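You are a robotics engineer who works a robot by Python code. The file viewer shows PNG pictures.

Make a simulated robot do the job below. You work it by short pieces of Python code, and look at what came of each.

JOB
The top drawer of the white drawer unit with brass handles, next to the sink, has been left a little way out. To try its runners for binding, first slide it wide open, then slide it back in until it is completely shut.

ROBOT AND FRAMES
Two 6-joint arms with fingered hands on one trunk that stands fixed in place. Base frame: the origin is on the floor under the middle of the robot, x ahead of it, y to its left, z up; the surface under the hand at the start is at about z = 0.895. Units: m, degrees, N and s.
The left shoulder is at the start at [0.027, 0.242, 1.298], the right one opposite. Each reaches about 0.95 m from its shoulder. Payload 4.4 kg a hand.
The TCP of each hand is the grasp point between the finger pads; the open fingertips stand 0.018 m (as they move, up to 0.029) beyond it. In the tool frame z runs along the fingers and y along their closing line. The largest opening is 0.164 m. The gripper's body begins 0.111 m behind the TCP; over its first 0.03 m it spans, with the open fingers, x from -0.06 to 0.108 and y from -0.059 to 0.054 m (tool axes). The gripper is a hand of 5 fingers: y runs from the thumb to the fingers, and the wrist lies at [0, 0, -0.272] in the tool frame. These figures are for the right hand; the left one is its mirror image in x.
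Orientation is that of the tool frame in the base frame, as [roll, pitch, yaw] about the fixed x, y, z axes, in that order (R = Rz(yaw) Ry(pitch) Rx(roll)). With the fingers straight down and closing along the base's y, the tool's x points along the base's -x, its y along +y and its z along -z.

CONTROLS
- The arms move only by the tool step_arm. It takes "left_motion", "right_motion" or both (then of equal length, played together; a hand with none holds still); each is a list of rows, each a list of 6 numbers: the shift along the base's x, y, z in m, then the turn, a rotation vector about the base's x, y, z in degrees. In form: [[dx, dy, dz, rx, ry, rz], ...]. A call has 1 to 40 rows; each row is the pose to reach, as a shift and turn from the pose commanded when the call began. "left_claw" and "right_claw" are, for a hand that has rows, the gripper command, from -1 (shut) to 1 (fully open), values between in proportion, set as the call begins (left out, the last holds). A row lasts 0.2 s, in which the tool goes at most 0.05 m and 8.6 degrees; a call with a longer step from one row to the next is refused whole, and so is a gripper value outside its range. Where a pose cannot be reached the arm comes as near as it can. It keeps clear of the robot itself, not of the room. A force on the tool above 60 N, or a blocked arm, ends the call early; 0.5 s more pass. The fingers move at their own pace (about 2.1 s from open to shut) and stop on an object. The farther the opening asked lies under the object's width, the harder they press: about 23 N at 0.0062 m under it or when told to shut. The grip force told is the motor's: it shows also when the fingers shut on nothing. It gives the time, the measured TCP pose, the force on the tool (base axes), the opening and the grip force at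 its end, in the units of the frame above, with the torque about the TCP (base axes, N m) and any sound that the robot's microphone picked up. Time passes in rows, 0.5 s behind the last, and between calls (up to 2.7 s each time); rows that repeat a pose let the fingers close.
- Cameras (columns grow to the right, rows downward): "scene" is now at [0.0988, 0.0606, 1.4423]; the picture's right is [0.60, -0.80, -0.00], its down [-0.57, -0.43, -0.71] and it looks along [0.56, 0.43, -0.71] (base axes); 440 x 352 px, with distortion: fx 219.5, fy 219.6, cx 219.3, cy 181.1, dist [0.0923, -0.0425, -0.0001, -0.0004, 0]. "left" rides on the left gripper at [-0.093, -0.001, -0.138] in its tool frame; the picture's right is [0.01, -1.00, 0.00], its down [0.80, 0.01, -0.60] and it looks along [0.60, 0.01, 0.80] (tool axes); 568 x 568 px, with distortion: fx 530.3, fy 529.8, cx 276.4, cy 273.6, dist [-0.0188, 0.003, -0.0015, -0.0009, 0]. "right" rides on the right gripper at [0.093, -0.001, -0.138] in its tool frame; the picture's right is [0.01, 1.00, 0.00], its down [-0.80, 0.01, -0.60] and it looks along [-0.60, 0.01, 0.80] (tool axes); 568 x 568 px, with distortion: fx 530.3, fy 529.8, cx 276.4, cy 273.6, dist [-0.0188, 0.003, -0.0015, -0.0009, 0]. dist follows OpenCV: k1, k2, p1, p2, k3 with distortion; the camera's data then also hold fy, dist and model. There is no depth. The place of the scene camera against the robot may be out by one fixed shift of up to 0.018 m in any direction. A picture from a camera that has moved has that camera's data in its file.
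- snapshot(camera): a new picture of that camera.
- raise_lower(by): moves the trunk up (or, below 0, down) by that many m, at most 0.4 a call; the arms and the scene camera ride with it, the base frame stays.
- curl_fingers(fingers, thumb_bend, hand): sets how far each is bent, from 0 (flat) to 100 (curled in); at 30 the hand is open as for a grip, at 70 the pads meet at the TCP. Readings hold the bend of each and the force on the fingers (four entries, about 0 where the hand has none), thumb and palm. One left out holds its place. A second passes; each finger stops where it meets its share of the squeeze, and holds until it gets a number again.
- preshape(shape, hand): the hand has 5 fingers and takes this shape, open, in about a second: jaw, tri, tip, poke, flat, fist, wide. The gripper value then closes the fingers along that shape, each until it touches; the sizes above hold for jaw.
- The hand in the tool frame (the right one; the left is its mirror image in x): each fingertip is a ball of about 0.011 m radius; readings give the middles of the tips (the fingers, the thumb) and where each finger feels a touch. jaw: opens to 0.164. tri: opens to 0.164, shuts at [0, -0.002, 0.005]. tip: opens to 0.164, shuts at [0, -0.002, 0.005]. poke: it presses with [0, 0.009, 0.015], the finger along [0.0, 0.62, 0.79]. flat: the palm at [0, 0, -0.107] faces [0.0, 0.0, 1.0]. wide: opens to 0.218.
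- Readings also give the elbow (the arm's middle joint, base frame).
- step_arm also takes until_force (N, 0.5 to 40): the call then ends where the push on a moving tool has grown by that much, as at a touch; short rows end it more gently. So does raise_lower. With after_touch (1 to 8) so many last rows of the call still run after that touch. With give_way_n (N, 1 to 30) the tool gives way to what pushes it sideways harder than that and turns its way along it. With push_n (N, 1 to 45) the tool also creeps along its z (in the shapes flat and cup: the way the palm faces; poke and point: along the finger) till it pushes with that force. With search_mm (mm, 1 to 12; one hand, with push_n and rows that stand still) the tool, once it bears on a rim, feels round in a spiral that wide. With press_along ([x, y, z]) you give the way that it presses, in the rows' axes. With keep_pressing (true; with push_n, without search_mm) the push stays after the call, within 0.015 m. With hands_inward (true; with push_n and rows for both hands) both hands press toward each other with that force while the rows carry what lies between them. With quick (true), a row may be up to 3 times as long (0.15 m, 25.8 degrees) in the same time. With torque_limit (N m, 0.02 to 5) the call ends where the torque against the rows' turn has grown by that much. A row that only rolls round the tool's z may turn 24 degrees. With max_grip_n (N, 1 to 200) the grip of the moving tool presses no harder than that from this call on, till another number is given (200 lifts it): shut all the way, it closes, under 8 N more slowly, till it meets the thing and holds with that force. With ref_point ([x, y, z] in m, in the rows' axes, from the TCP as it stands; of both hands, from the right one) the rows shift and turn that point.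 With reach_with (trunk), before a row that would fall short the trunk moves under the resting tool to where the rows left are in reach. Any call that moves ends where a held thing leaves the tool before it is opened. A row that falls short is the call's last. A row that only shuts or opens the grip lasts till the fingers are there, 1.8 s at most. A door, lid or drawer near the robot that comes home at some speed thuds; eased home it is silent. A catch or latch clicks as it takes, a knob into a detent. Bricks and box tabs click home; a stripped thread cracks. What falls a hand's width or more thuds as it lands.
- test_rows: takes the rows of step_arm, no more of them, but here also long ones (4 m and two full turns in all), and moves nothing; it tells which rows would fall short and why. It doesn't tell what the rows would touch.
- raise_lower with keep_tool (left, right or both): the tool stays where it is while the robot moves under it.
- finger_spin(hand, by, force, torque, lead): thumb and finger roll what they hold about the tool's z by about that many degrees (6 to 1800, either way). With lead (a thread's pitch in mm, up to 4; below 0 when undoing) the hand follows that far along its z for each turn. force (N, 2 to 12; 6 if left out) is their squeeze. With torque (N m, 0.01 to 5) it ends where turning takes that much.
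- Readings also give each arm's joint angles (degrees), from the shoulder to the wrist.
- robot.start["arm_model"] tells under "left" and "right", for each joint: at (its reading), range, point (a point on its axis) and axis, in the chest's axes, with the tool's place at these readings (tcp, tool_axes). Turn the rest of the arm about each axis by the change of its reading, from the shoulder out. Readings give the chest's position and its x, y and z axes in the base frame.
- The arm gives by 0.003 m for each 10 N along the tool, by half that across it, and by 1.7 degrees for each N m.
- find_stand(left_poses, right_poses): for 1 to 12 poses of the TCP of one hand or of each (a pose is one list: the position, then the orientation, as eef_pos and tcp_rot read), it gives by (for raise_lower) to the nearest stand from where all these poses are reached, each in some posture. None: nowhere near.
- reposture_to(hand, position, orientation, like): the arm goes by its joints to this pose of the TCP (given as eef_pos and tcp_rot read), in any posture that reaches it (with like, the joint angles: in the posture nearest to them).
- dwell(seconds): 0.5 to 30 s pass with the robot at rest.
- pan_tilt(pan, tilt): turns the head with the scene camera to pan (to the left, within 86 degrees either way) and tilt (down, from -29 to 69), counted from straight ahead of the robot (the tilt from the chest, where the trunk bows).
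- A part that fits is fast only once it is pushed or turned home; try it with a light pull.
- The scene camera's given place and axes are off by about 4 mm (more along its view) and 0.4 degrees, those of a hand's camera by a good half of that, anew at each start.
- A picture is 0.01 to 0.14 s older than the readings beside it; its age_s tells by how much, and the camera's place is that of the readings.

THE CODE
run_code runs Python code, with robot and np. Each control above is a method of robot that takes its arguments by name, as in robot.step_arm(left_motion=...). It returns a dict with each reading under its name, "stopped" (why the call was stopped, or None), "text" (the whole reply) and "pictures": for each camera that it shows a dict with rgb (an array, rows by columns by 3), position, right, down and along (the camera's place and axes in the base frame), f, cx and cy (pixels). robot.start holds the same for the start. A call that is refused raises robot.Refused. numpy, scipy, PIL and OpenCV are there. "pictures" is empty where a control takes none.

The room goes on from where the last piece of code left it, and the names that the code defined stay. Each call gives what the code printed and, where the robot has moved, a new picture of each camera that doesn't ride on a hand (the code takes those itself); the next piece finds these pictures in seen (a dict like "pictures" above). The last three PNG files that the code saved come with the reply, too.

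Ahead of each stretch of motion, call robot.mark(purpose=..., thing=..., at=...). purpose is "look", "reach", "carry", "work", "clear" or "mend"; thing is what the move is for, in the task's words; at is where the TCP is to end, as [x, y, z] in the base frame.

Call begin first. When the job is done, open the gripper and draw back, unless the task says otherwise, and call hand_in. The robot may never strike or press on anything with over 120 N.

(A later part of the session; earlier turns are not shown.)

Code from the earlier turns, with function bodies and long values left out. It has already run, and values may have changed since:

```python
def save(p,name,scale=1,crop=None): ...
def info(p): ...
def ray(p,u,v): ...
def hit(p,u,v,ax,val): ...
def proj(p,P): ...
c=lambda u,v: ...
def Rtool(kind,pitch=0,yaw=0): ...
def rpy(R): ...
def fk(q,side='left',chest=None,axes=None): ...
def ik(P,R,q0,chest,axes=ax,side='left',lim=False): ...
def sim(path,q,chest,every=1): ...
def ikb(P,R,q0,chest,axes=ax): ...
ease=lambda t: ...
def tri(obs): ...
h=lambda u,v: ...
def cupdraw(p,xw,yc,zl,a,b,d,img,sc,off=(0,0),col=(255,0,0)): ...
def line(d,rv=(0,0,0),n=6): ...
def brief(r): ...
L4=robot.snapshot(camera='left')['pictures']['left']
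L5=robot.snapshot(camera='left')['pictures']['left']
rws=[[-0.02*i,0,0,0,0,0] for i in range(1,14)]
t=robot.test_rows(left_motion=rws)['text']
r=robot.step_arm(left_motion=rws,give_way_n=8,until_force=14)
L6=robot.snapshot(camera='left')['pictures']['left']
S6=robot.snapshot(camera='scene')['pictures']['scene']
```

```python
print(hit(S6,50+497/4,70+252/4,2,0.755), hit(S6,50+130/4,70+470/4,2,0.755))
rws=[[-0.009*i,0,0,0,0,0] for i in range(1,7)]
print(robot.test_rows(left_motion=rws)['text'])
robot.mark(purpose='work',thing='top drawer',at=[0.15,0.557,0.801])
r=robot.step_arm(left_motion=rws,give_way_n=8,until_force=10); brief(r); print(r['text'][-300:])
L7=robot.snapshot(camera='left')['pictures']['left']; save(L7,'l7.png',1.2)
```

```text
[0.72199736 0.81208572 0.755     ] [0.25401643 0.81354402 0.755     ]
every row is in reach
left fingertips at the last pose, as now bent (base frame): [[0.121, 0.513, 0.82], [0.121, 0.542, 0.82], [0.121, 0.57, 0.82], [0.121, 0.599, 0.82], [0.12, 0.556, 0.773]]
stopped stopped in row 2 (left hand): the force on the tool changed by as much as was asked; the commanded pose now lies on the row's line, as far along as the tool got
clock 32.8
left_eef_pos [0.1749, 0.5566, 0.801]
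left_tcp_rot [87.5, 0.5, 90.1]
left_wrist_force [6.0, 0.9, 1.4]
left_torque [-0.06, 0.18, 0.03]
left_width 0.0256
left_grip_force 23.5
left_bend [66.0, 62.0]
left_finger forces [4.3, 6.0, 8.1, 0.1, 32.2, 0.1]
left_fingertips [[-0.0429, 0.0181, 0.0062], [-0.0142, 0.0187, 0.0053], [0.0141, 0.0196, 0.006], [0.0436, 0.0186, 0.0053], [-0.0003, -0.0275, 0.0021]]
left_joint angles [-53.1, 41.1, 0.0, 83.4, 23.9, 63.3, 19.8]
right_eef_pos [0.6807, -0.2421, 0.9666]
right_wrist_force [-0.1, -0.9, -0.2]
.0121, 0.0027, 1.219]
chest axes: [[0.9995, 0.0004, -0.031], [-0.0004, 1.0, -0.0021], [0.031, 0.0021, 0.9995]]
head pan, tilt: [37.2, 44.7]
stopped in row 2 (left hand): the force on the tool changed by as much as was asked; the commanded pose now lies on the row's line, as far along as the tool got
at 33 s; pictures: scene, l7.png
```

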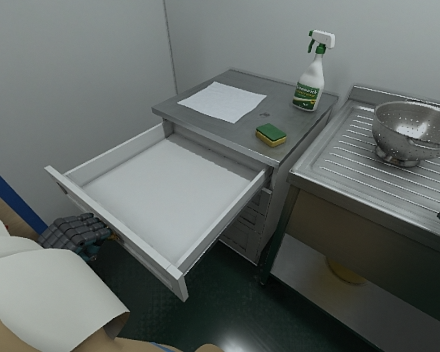

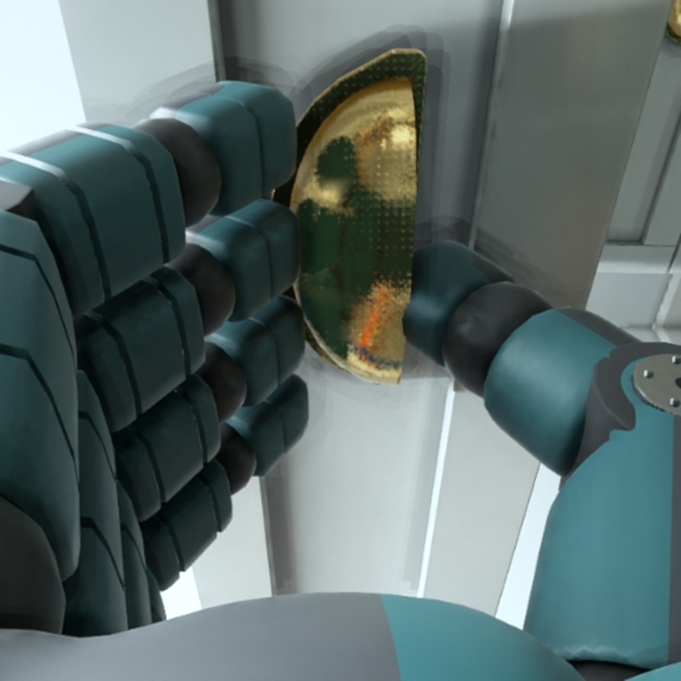

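```python
d=0.622-r['left_eef_pos'][0]
rws=line((d,0,0),n=24)
print(robot.test_rows(left_motion=rws+[[d+0.05,0,0,0,0,0]])['text'])
robot.mark(purpose='work',thing='top drawer',at=[0.622,0.557,0.802])
r=robot.step_arm(left_motion=rws,give_way_n=6); print(r['text'])
L8=robot.snapshot(camera='left')['pictures']['left']; save(L8,'l8.png',1.5)
S8=robot.snapshot(camera='scene')['pictures']['scene']; save(S8,'s8.png',5,(130,70,330,270))
```

```text
every row is in reach
left fingertips at the last pose, as now bent (base frame): [[0.676, 0.513, 0.821], [0.676, 0.542, 0.821], [0.676, 0.57, 0.821], [0.676, 0.599, 0.821], [0.674, 0.556, 0.774]]
clock: 38.0
left_eef_pos: [0.6207, 0.5568, 0.7999]
left_tcp_rot: [88.2, 0.6, 90.0]
left_wrist_force: [-2.4, -1.4, 0.3]
left_torque: [-0.09, 0.31, 0.01]
left_width: 0.0259
left_grip_force: 22.7
left_shape: jaw
left_bend: [66.0, 62.0]
left_finger forces: [5.3, 6.8, 8.9, 0.0, 41.4, 0.0]
left_fingertips: [[-0.0429, 0.0181, 0.0062], [-0.0142, 0.0187, 0.0053], [0.0141, 0.0196, 0.006], [0.0436, 0.0186, 0.0053], [-0.0003, -0.0273, 0.0021]]
left_touch: [[-0.0426, 0.0151, 0.0002], [-0.014, 0.015, -0.0005], [0.0137, 0.0144, -0.0016], -, [-0.0004, -0.0237, 0.005]]
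left_joint angles: [2.5, 36.6, 0.0, 62.5, 3.1, 28.1, 34.4]
left_elbow: [0.0667, 0.4521, 0.9372]
right_eef_pos: [0.6817, -0.2419, 0.9667]
right_tcp_rot: [-180.0, 21.7, 179.9]
right_wrist_force: [0.9, 0.2, 0.5]
right_torque: [0.0, -0.05, 0.0]
right_width: 0.1638
right_grip_force: 0.0
right_shape: jaw
right_bend: [30.0, 30.0]
right_finger forces: [0.0, 0.1, 0.0, 0.0, 0.0, 0.0]
right_fingertips: [[0.0429, 0.0924, 0.0063], [0.0142, 0.0934, 0.0072], [-0.0143, 0.0921, 0.0072], [-0.0432, 0.0923, 0.0073], [-0.0005, -0.0956, 0.0042]]
right_joint angles: [48.9, 18.1, 0.0, 88.6, 17.8, -112.1, -76.4]
right_elbow: [0.3234, -0.3065, 1.021]
left joints allow a turn about the tool's z of: [200.0, -130.0]
trunk travel left (down, up): [-0.472, 0.27]
chest position: [0.0136, 0.0026, 1.2186]
chest axes: [[0.9994, -0.0001, -0.0335], [0.0, 1.0, -0.0017], [0.0335, 0.0017, 0.9994]]
head pan, tilt: [37.2, 44.7]
at 38 s; pictures: scene, l8.png, s8.png
```

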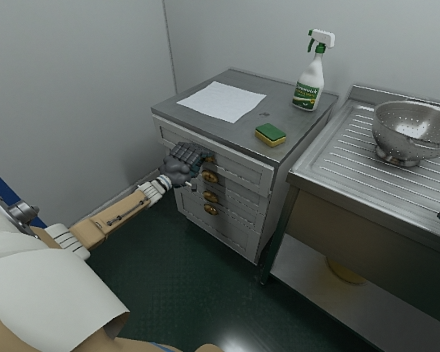

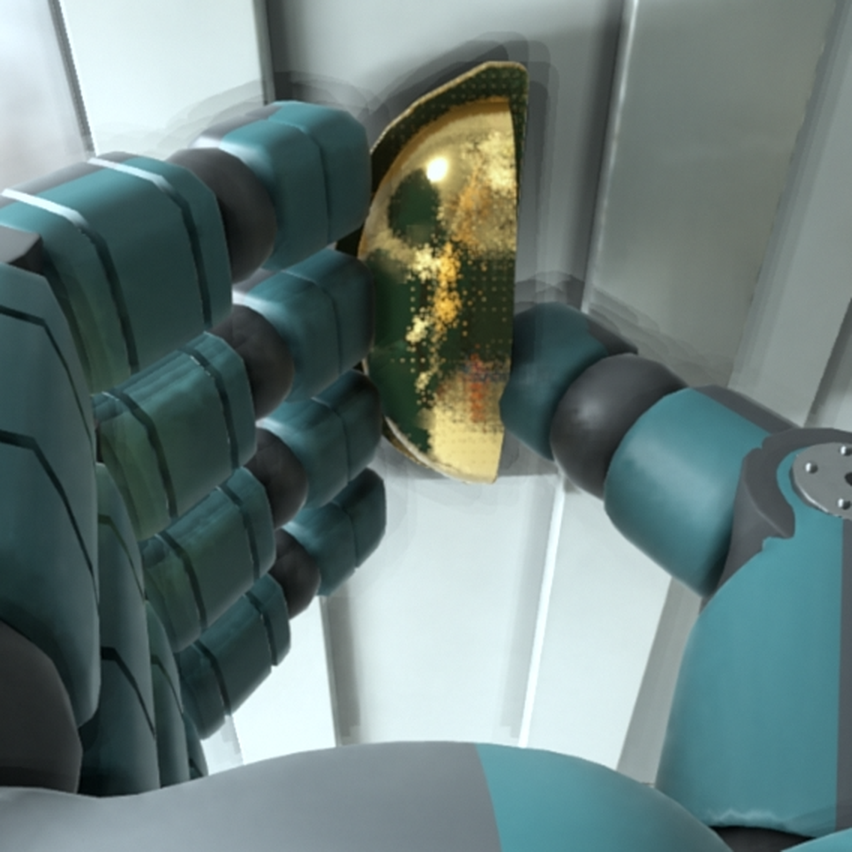

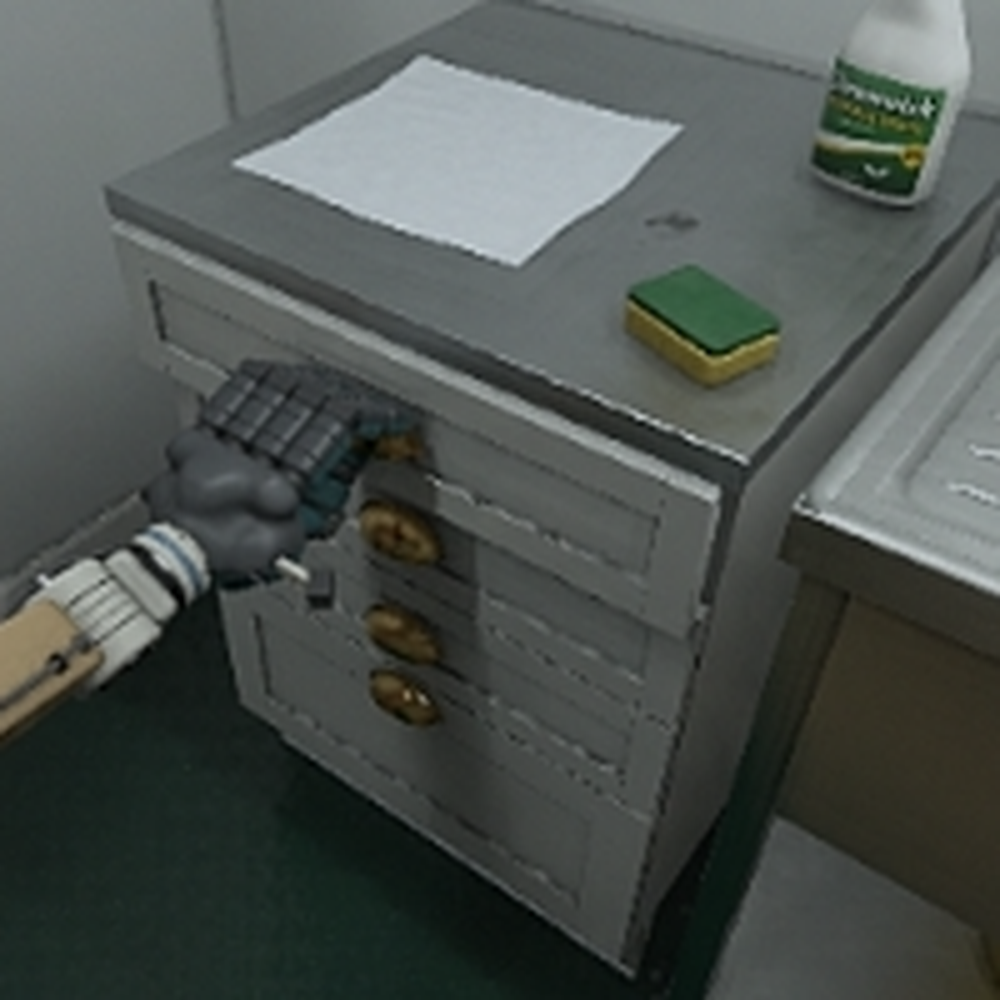

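```python
rws=[[x,0,0,0,0,0] for x in (0.008,0.016,0.022,0.026,0.029,0.032,0.035,0.038,0.041,0.044,0.047,0.05)]
robot.mark(purpose='work',thing='top drawer',at=[0.653,0.557,0.80])
r=robot.step_arm(left_motion=rws,until_force=15); print(r['text'])
L9=robot.snapshot(camera='left')['pictures']['left']; save(L9,'l9.png',1.5)
S9=robot.snapshot(camera='scene')['pictures']['scene']; save(S9,'s9.png',5,(130,70,330,270))
```

```text
clock: 40.7
left_eef_pos: [0.6519, 0.5574, 0.8013]
left_tcp_rot: [88.2, 0.7, 90.0]
left_wrist_force: [-5.6, 0.2, 3.2]
left_torque: [-0.12, 0.25, 0.01]
left_width: 0.0259
left_grip_force: 23.0
left_shape: jaw
left_bend: [66.0, 62.0]
left_finger forces: [6.5, 7.9, 10.3, 0.2, 42.1, 0.0]
left_fingertips: [[-0.0429, 0.0181, 0.0062], [-0.0142, 0.0187, 0.0053], [0.0141, 0.0196, 0.006], [0.0436, 0.0186, 0.0053], [-0.0003, -0.0273, 0.0021]]
left_touch: [[-0.0419, 0.0163, 0.0035], [-0.0139, 0.016, 0.0004], [0.0152, 0.0169, -0.0009], -, [0.0011, -0.0226, 0.0052]]
left_joint angles: [7.9, 35.6, 0.0, 56.4, -0.7, 29.0, 36.6]
left_elbow: [0.1003, 0.4463, 0.9372]
right_eef_pos: [0.6815, -0.2421, 0.967]
right_tcp_rot: [-180.0, 21.7, 179.9]
right_wrist_force: [0.5, -0.3, 0.1]
right_torque: [0.04, 0.02, -0.03]
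right_width: 0.1638
right_grip_force: 0.1
right_shape: jaw
right_bend: [30.0, 30.0]
right_finger forces: [0.1, 0.1, 0.1, 0.1, 0.0, 0.0]
right_fingertips: [[0.0429, 0.0924, 0.0063], [0.0142, 0.0934, 0.0072], [-0.0143, 0.0921, 0.0072], [-0.0432, 0.0923, 0.0073], [-0.0005, -0.0956, 0.0042]]
right_joint angles: [49.0, 18.1, 0.0, 88.5, 17.8, -112.1, -76.4]
right_elbow: [0.3234, -0.3065, 1.021]
left joints allow a turn about the tool's z of: [210.0, -130.0]
trunk travel left (down, up): [-0.472, 0.27]
chest position: [0.0137, 0.003, 1.2186]
chest axes: [[0.9995, -0.0003, -0.0329], [0.0003, 1.0, -0.0017], [0.0329, 0.0017, 0.9995]]
head pan, tilt: [37.2, 44.7]
heard: click
stopped in row 9 (left hand): the force on the tool changed by as much as was asked; the commanded pose now lies on the row's line, as far along as the tool got
at 41 s; pictures: scene, l9.png, s9.png
```

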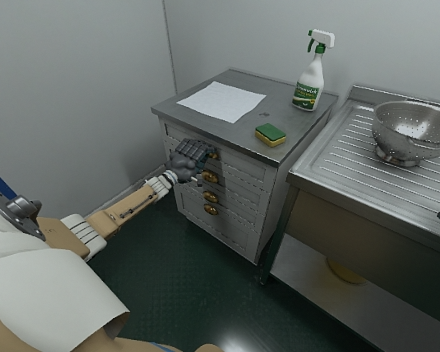

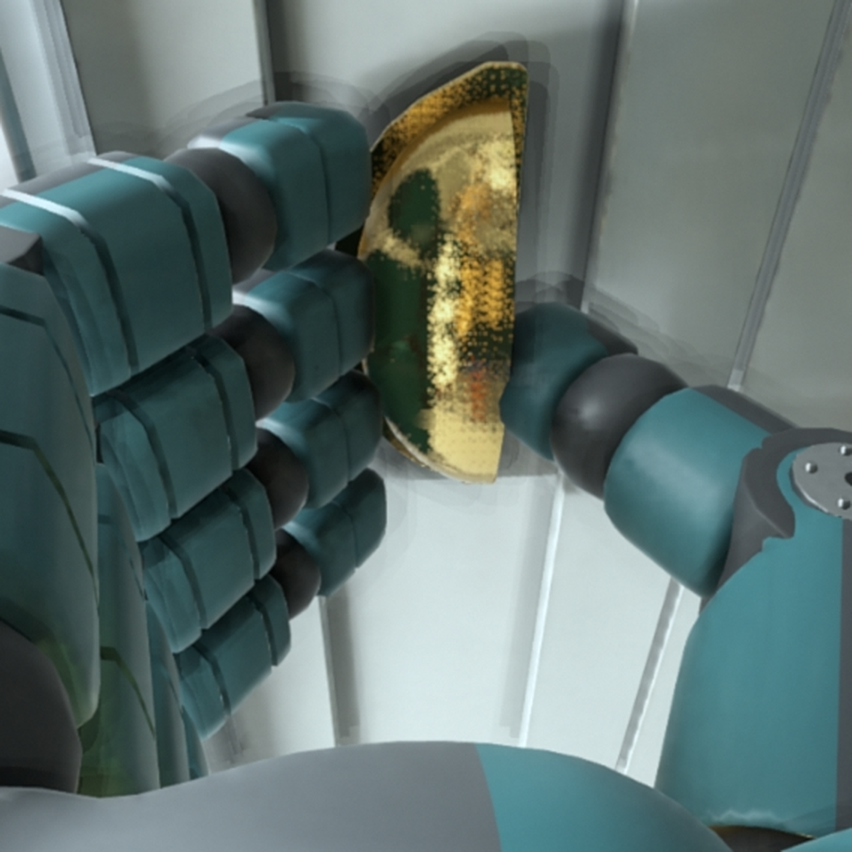

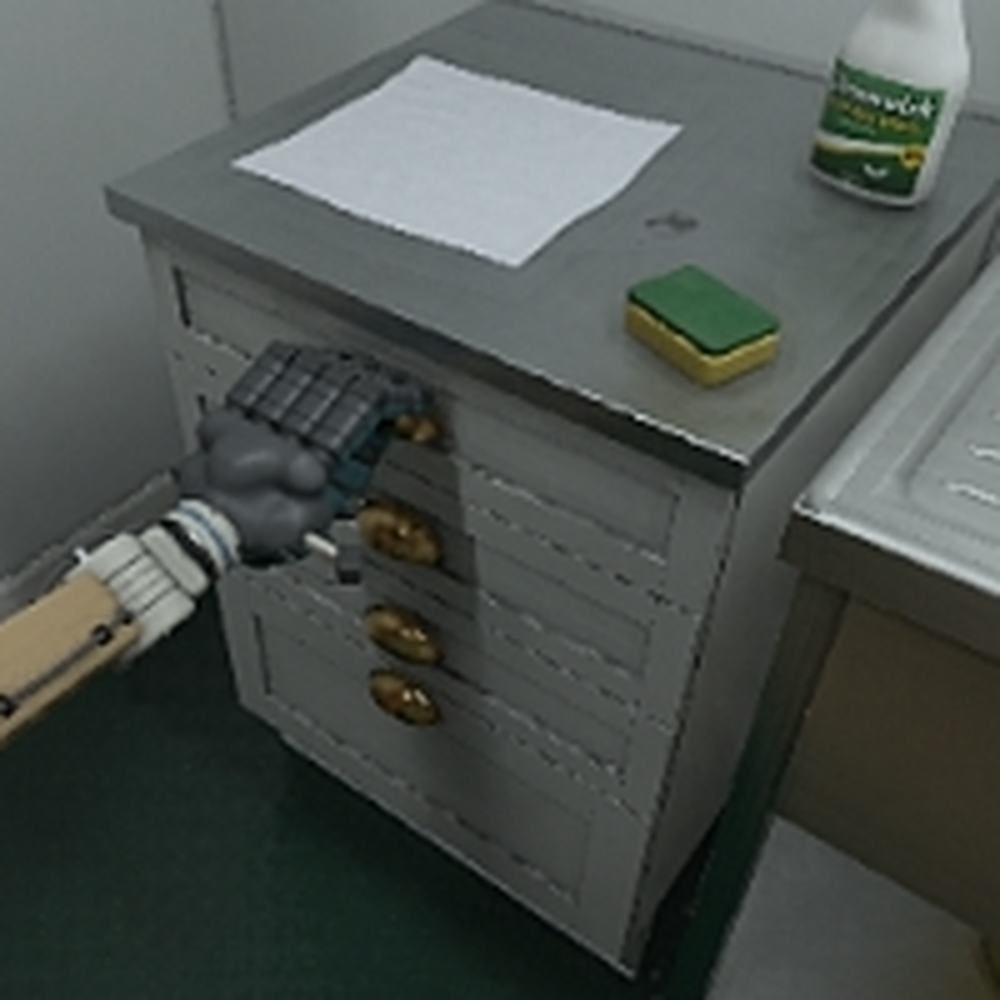

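```python
robot.mark(purpose='clear',thing='top drawer',at=[0.50,0.557,0.80])
r=robot.step_arm(left_motion=[[0,0,0,0,0,0],[-0.001,0,0,0,0,0],[-0.002,0,0,0,0,0]],left_claw=-0.25); brief(r)
if r['left_width']>0.05 and max(r['left_finger forces'])<2:
    r=robot.step_arm(left_motion=line((-0.15,0,0),n=8),left_claw=1); brief(r); print(r['text'][-200:])
L10=robot.snapshot(camera='left')['pictures']['left']; save(L10,'l10.png',1.8)
S10=robot.snapshot(camera='scene')['pictures']['scene']; save(S10,'s10.png',5,(130,70,330,270))
```

```text
stopped None
clock 43.2
left_eef_pos [0.6489, 0.5566, 0.7985]
left_tcp_rot [88.3, 0.6, 90.0]
left_wrist_force [-3.8, 0.6, -1.7]
left_torque [0.03, 0.22, -0.03]
left_width 0.0729
left_grip_force 0.0
left_bend [55.0, 49.0]
left_finger forces [0.0, 0.1, 0.0, 0.1, 3.5, 0.0]
left_fingertips [[-0.043, 0.0424, 0.0073], [-0.0143, 0.0424, 0.0068], [0.0142, 0.0413, 0.0069], [0.0435, 0.0423, 0.0068], [0.0001, -0.0572, 0.0049]]
left_joint angles [7.6, 35.6, 0.0, 56.6, -0.5, 29.1, 36.5]
right_eef_pos [0.6816, -0.2423, 0.9668]
right_wrist_force [0.4, -0.1, 0.5]
at 44 s; pictures: scene, l10.png, s10.png
```

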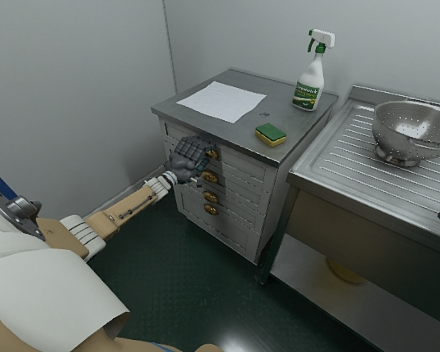

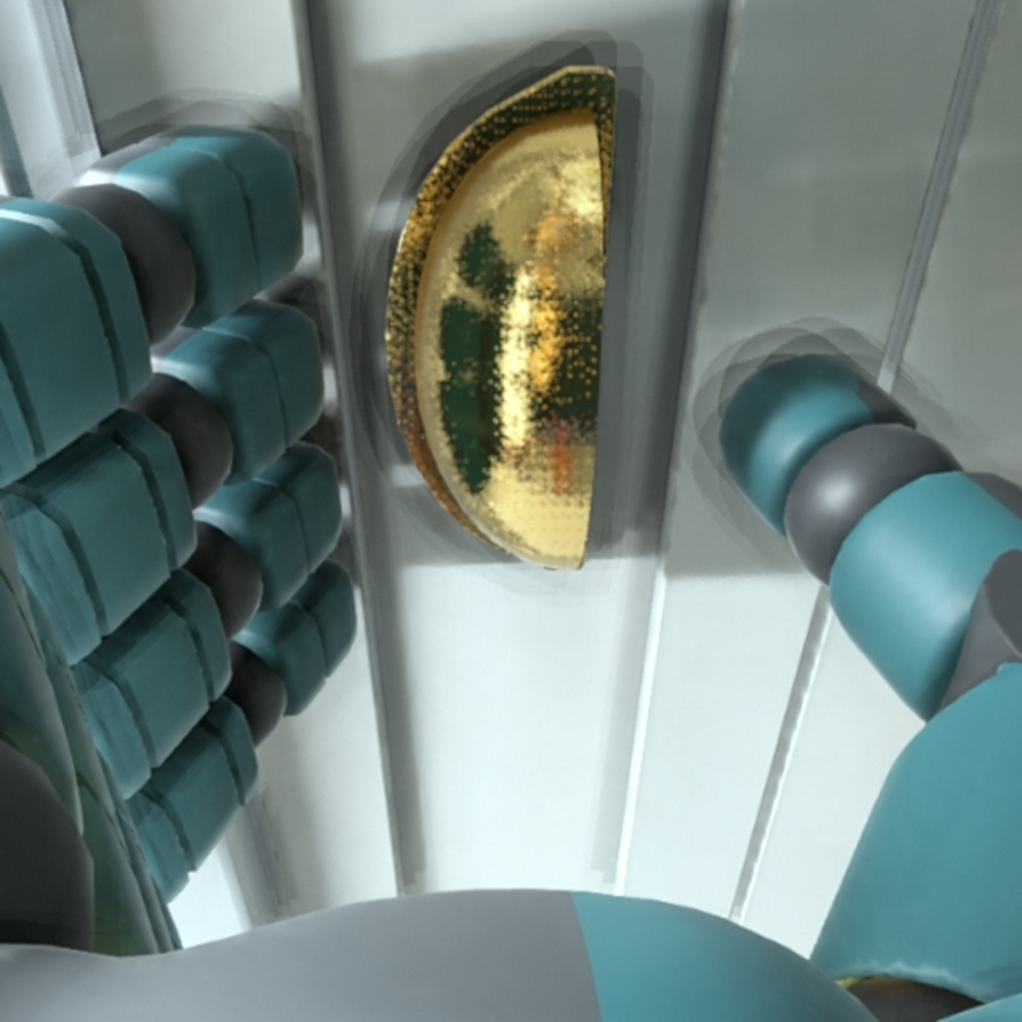

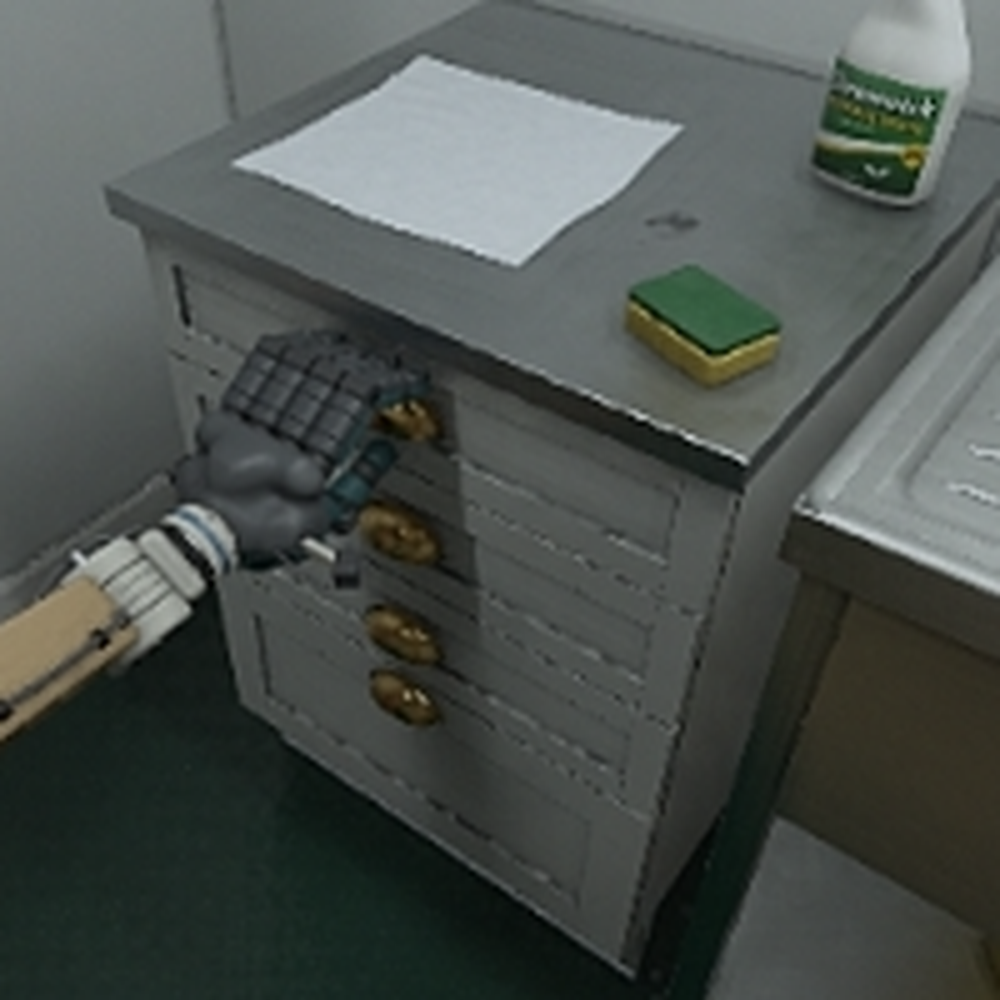

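```python
robot.mark(purpose='clear',thing='top drawer',at=[0.49,0.557,0.795])
rws=[[-x,0,-z,0,0,0] for x,z in ((0.025,0.001),(0.055,0.003),(0.085,0.004),(0.113,0.004),(0.137,0.004),(0.153,0.004),(0.16,0.004))]
r=robot.step_arm(left_motion=rws,left_claw=1); brief(r); print(r['text'][-200:])
L10=robot.snapshot(camera='left')['pictures']['left']; save(L10,'l10.png',1.8); print(info(L10))
S10=robot.snapshot(camera='scene')['pictures']['scene']; save(S10,'s10.png',5,(130,70,330,270))
```

```text
stopped None
clock 45.3
left_eef_pos [0.4917, 0.5565, 0.7964]
left_tcp_rot [87.8, 0.6, 90.0]
left_wrist_force [-0.2, 0.0, 0.0]
left_torque [0.03, 0.0, 0.0]
left_width 0.1632
left_grip_force 0.0
left_bend [30.0, 27.0]
left_finger forces [0.1, 0.0, 0.0, 0.0, 0.0, 0.1]
left_fingertips [[-0.0426, 0.0934, 0.0055], [-0.0139, 0.093, 0.0059], [0.0139, 0.093, 0.0063], [0.0426, 0.0931, 0.0065], [0.0, -0.0969, 0.0031]]
left_joint angles [-17.2, 39.9, 0.0, 78.5, 17.5, 31.8, 24.0]
right_eef_pos [0.6812, -0.2424, 0.9668]
right_wrist_force [-0.2, 0.5, -0.8]
nk travel left (down, up): [-0.472, 0.27]
chest position: [0.0128, 0.0028, 1.2184]
chest axes: [[0.9995, -0.0001, -0.0323], [0.0001, 1.0, -0.002], [0.0323, 0.002, 0.9995]]
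head pan, tilt: [37.2, 44.7]
{'position': [0.354, 0.462, 0.791], 'right': [0.0378, 0.0012, -0.9993], 'down': [-0.6004, 0.7994, -0.0218], 'along': [0.7989, 0.6008, 0.0309], 'f': 530.3, 'cx': 276.4, 'cy': 273.6, 'fy': 529.8, 'dist': [-0.0188, 0.003, -0.0015, -0.0009, 0.0], 'model': 'radial', 'age_s': 0.112}
at 45 s; pictures: scene, l10.png, s10.png
```

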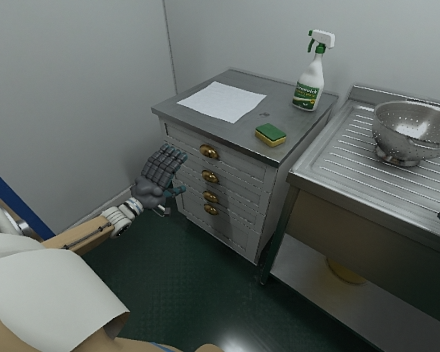

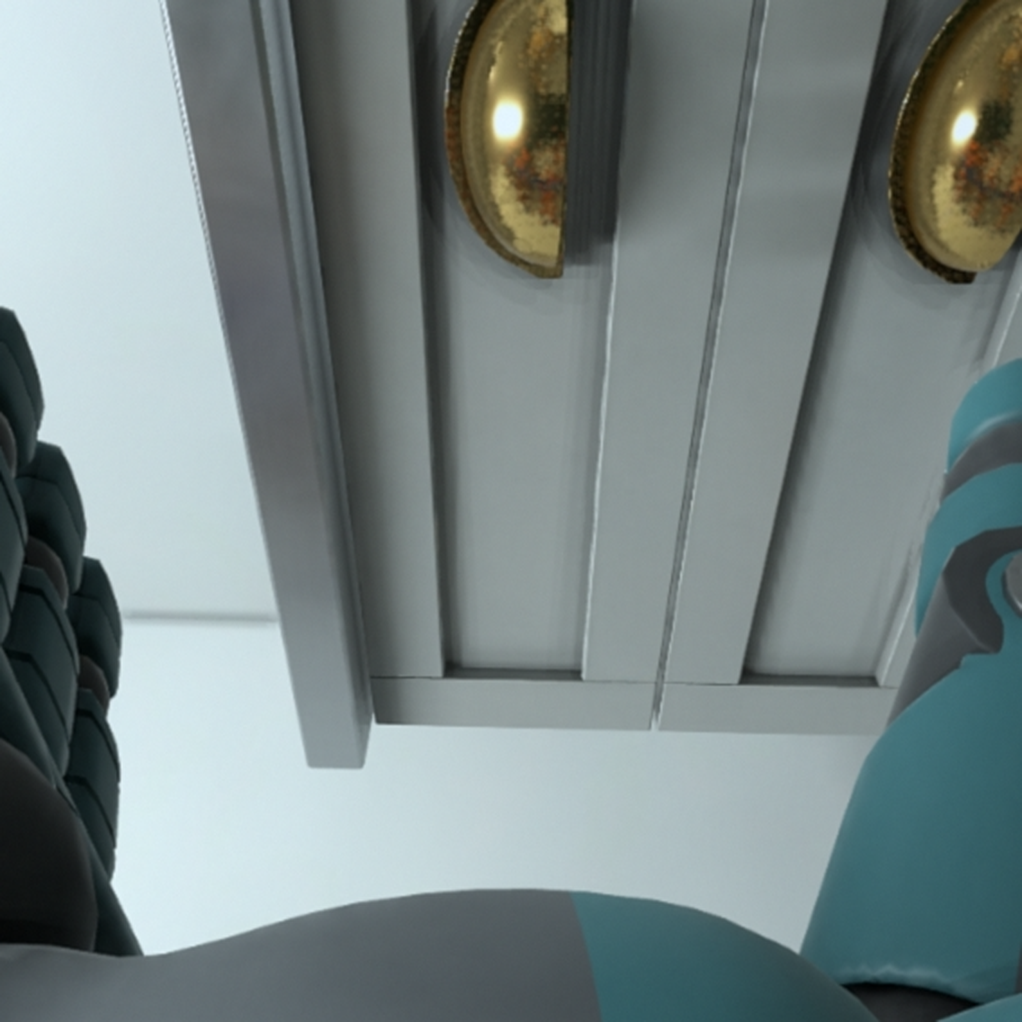

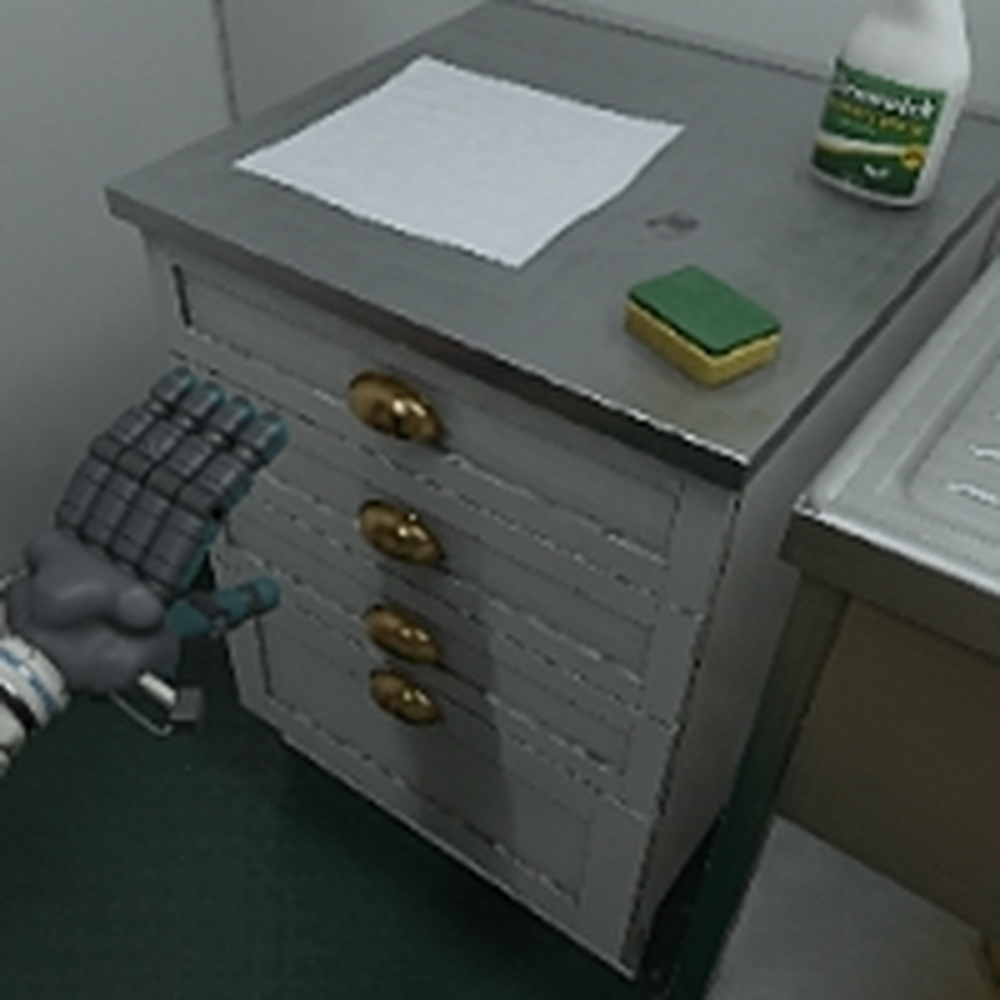

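Request:
hand_in()

```text
Handed in.
```

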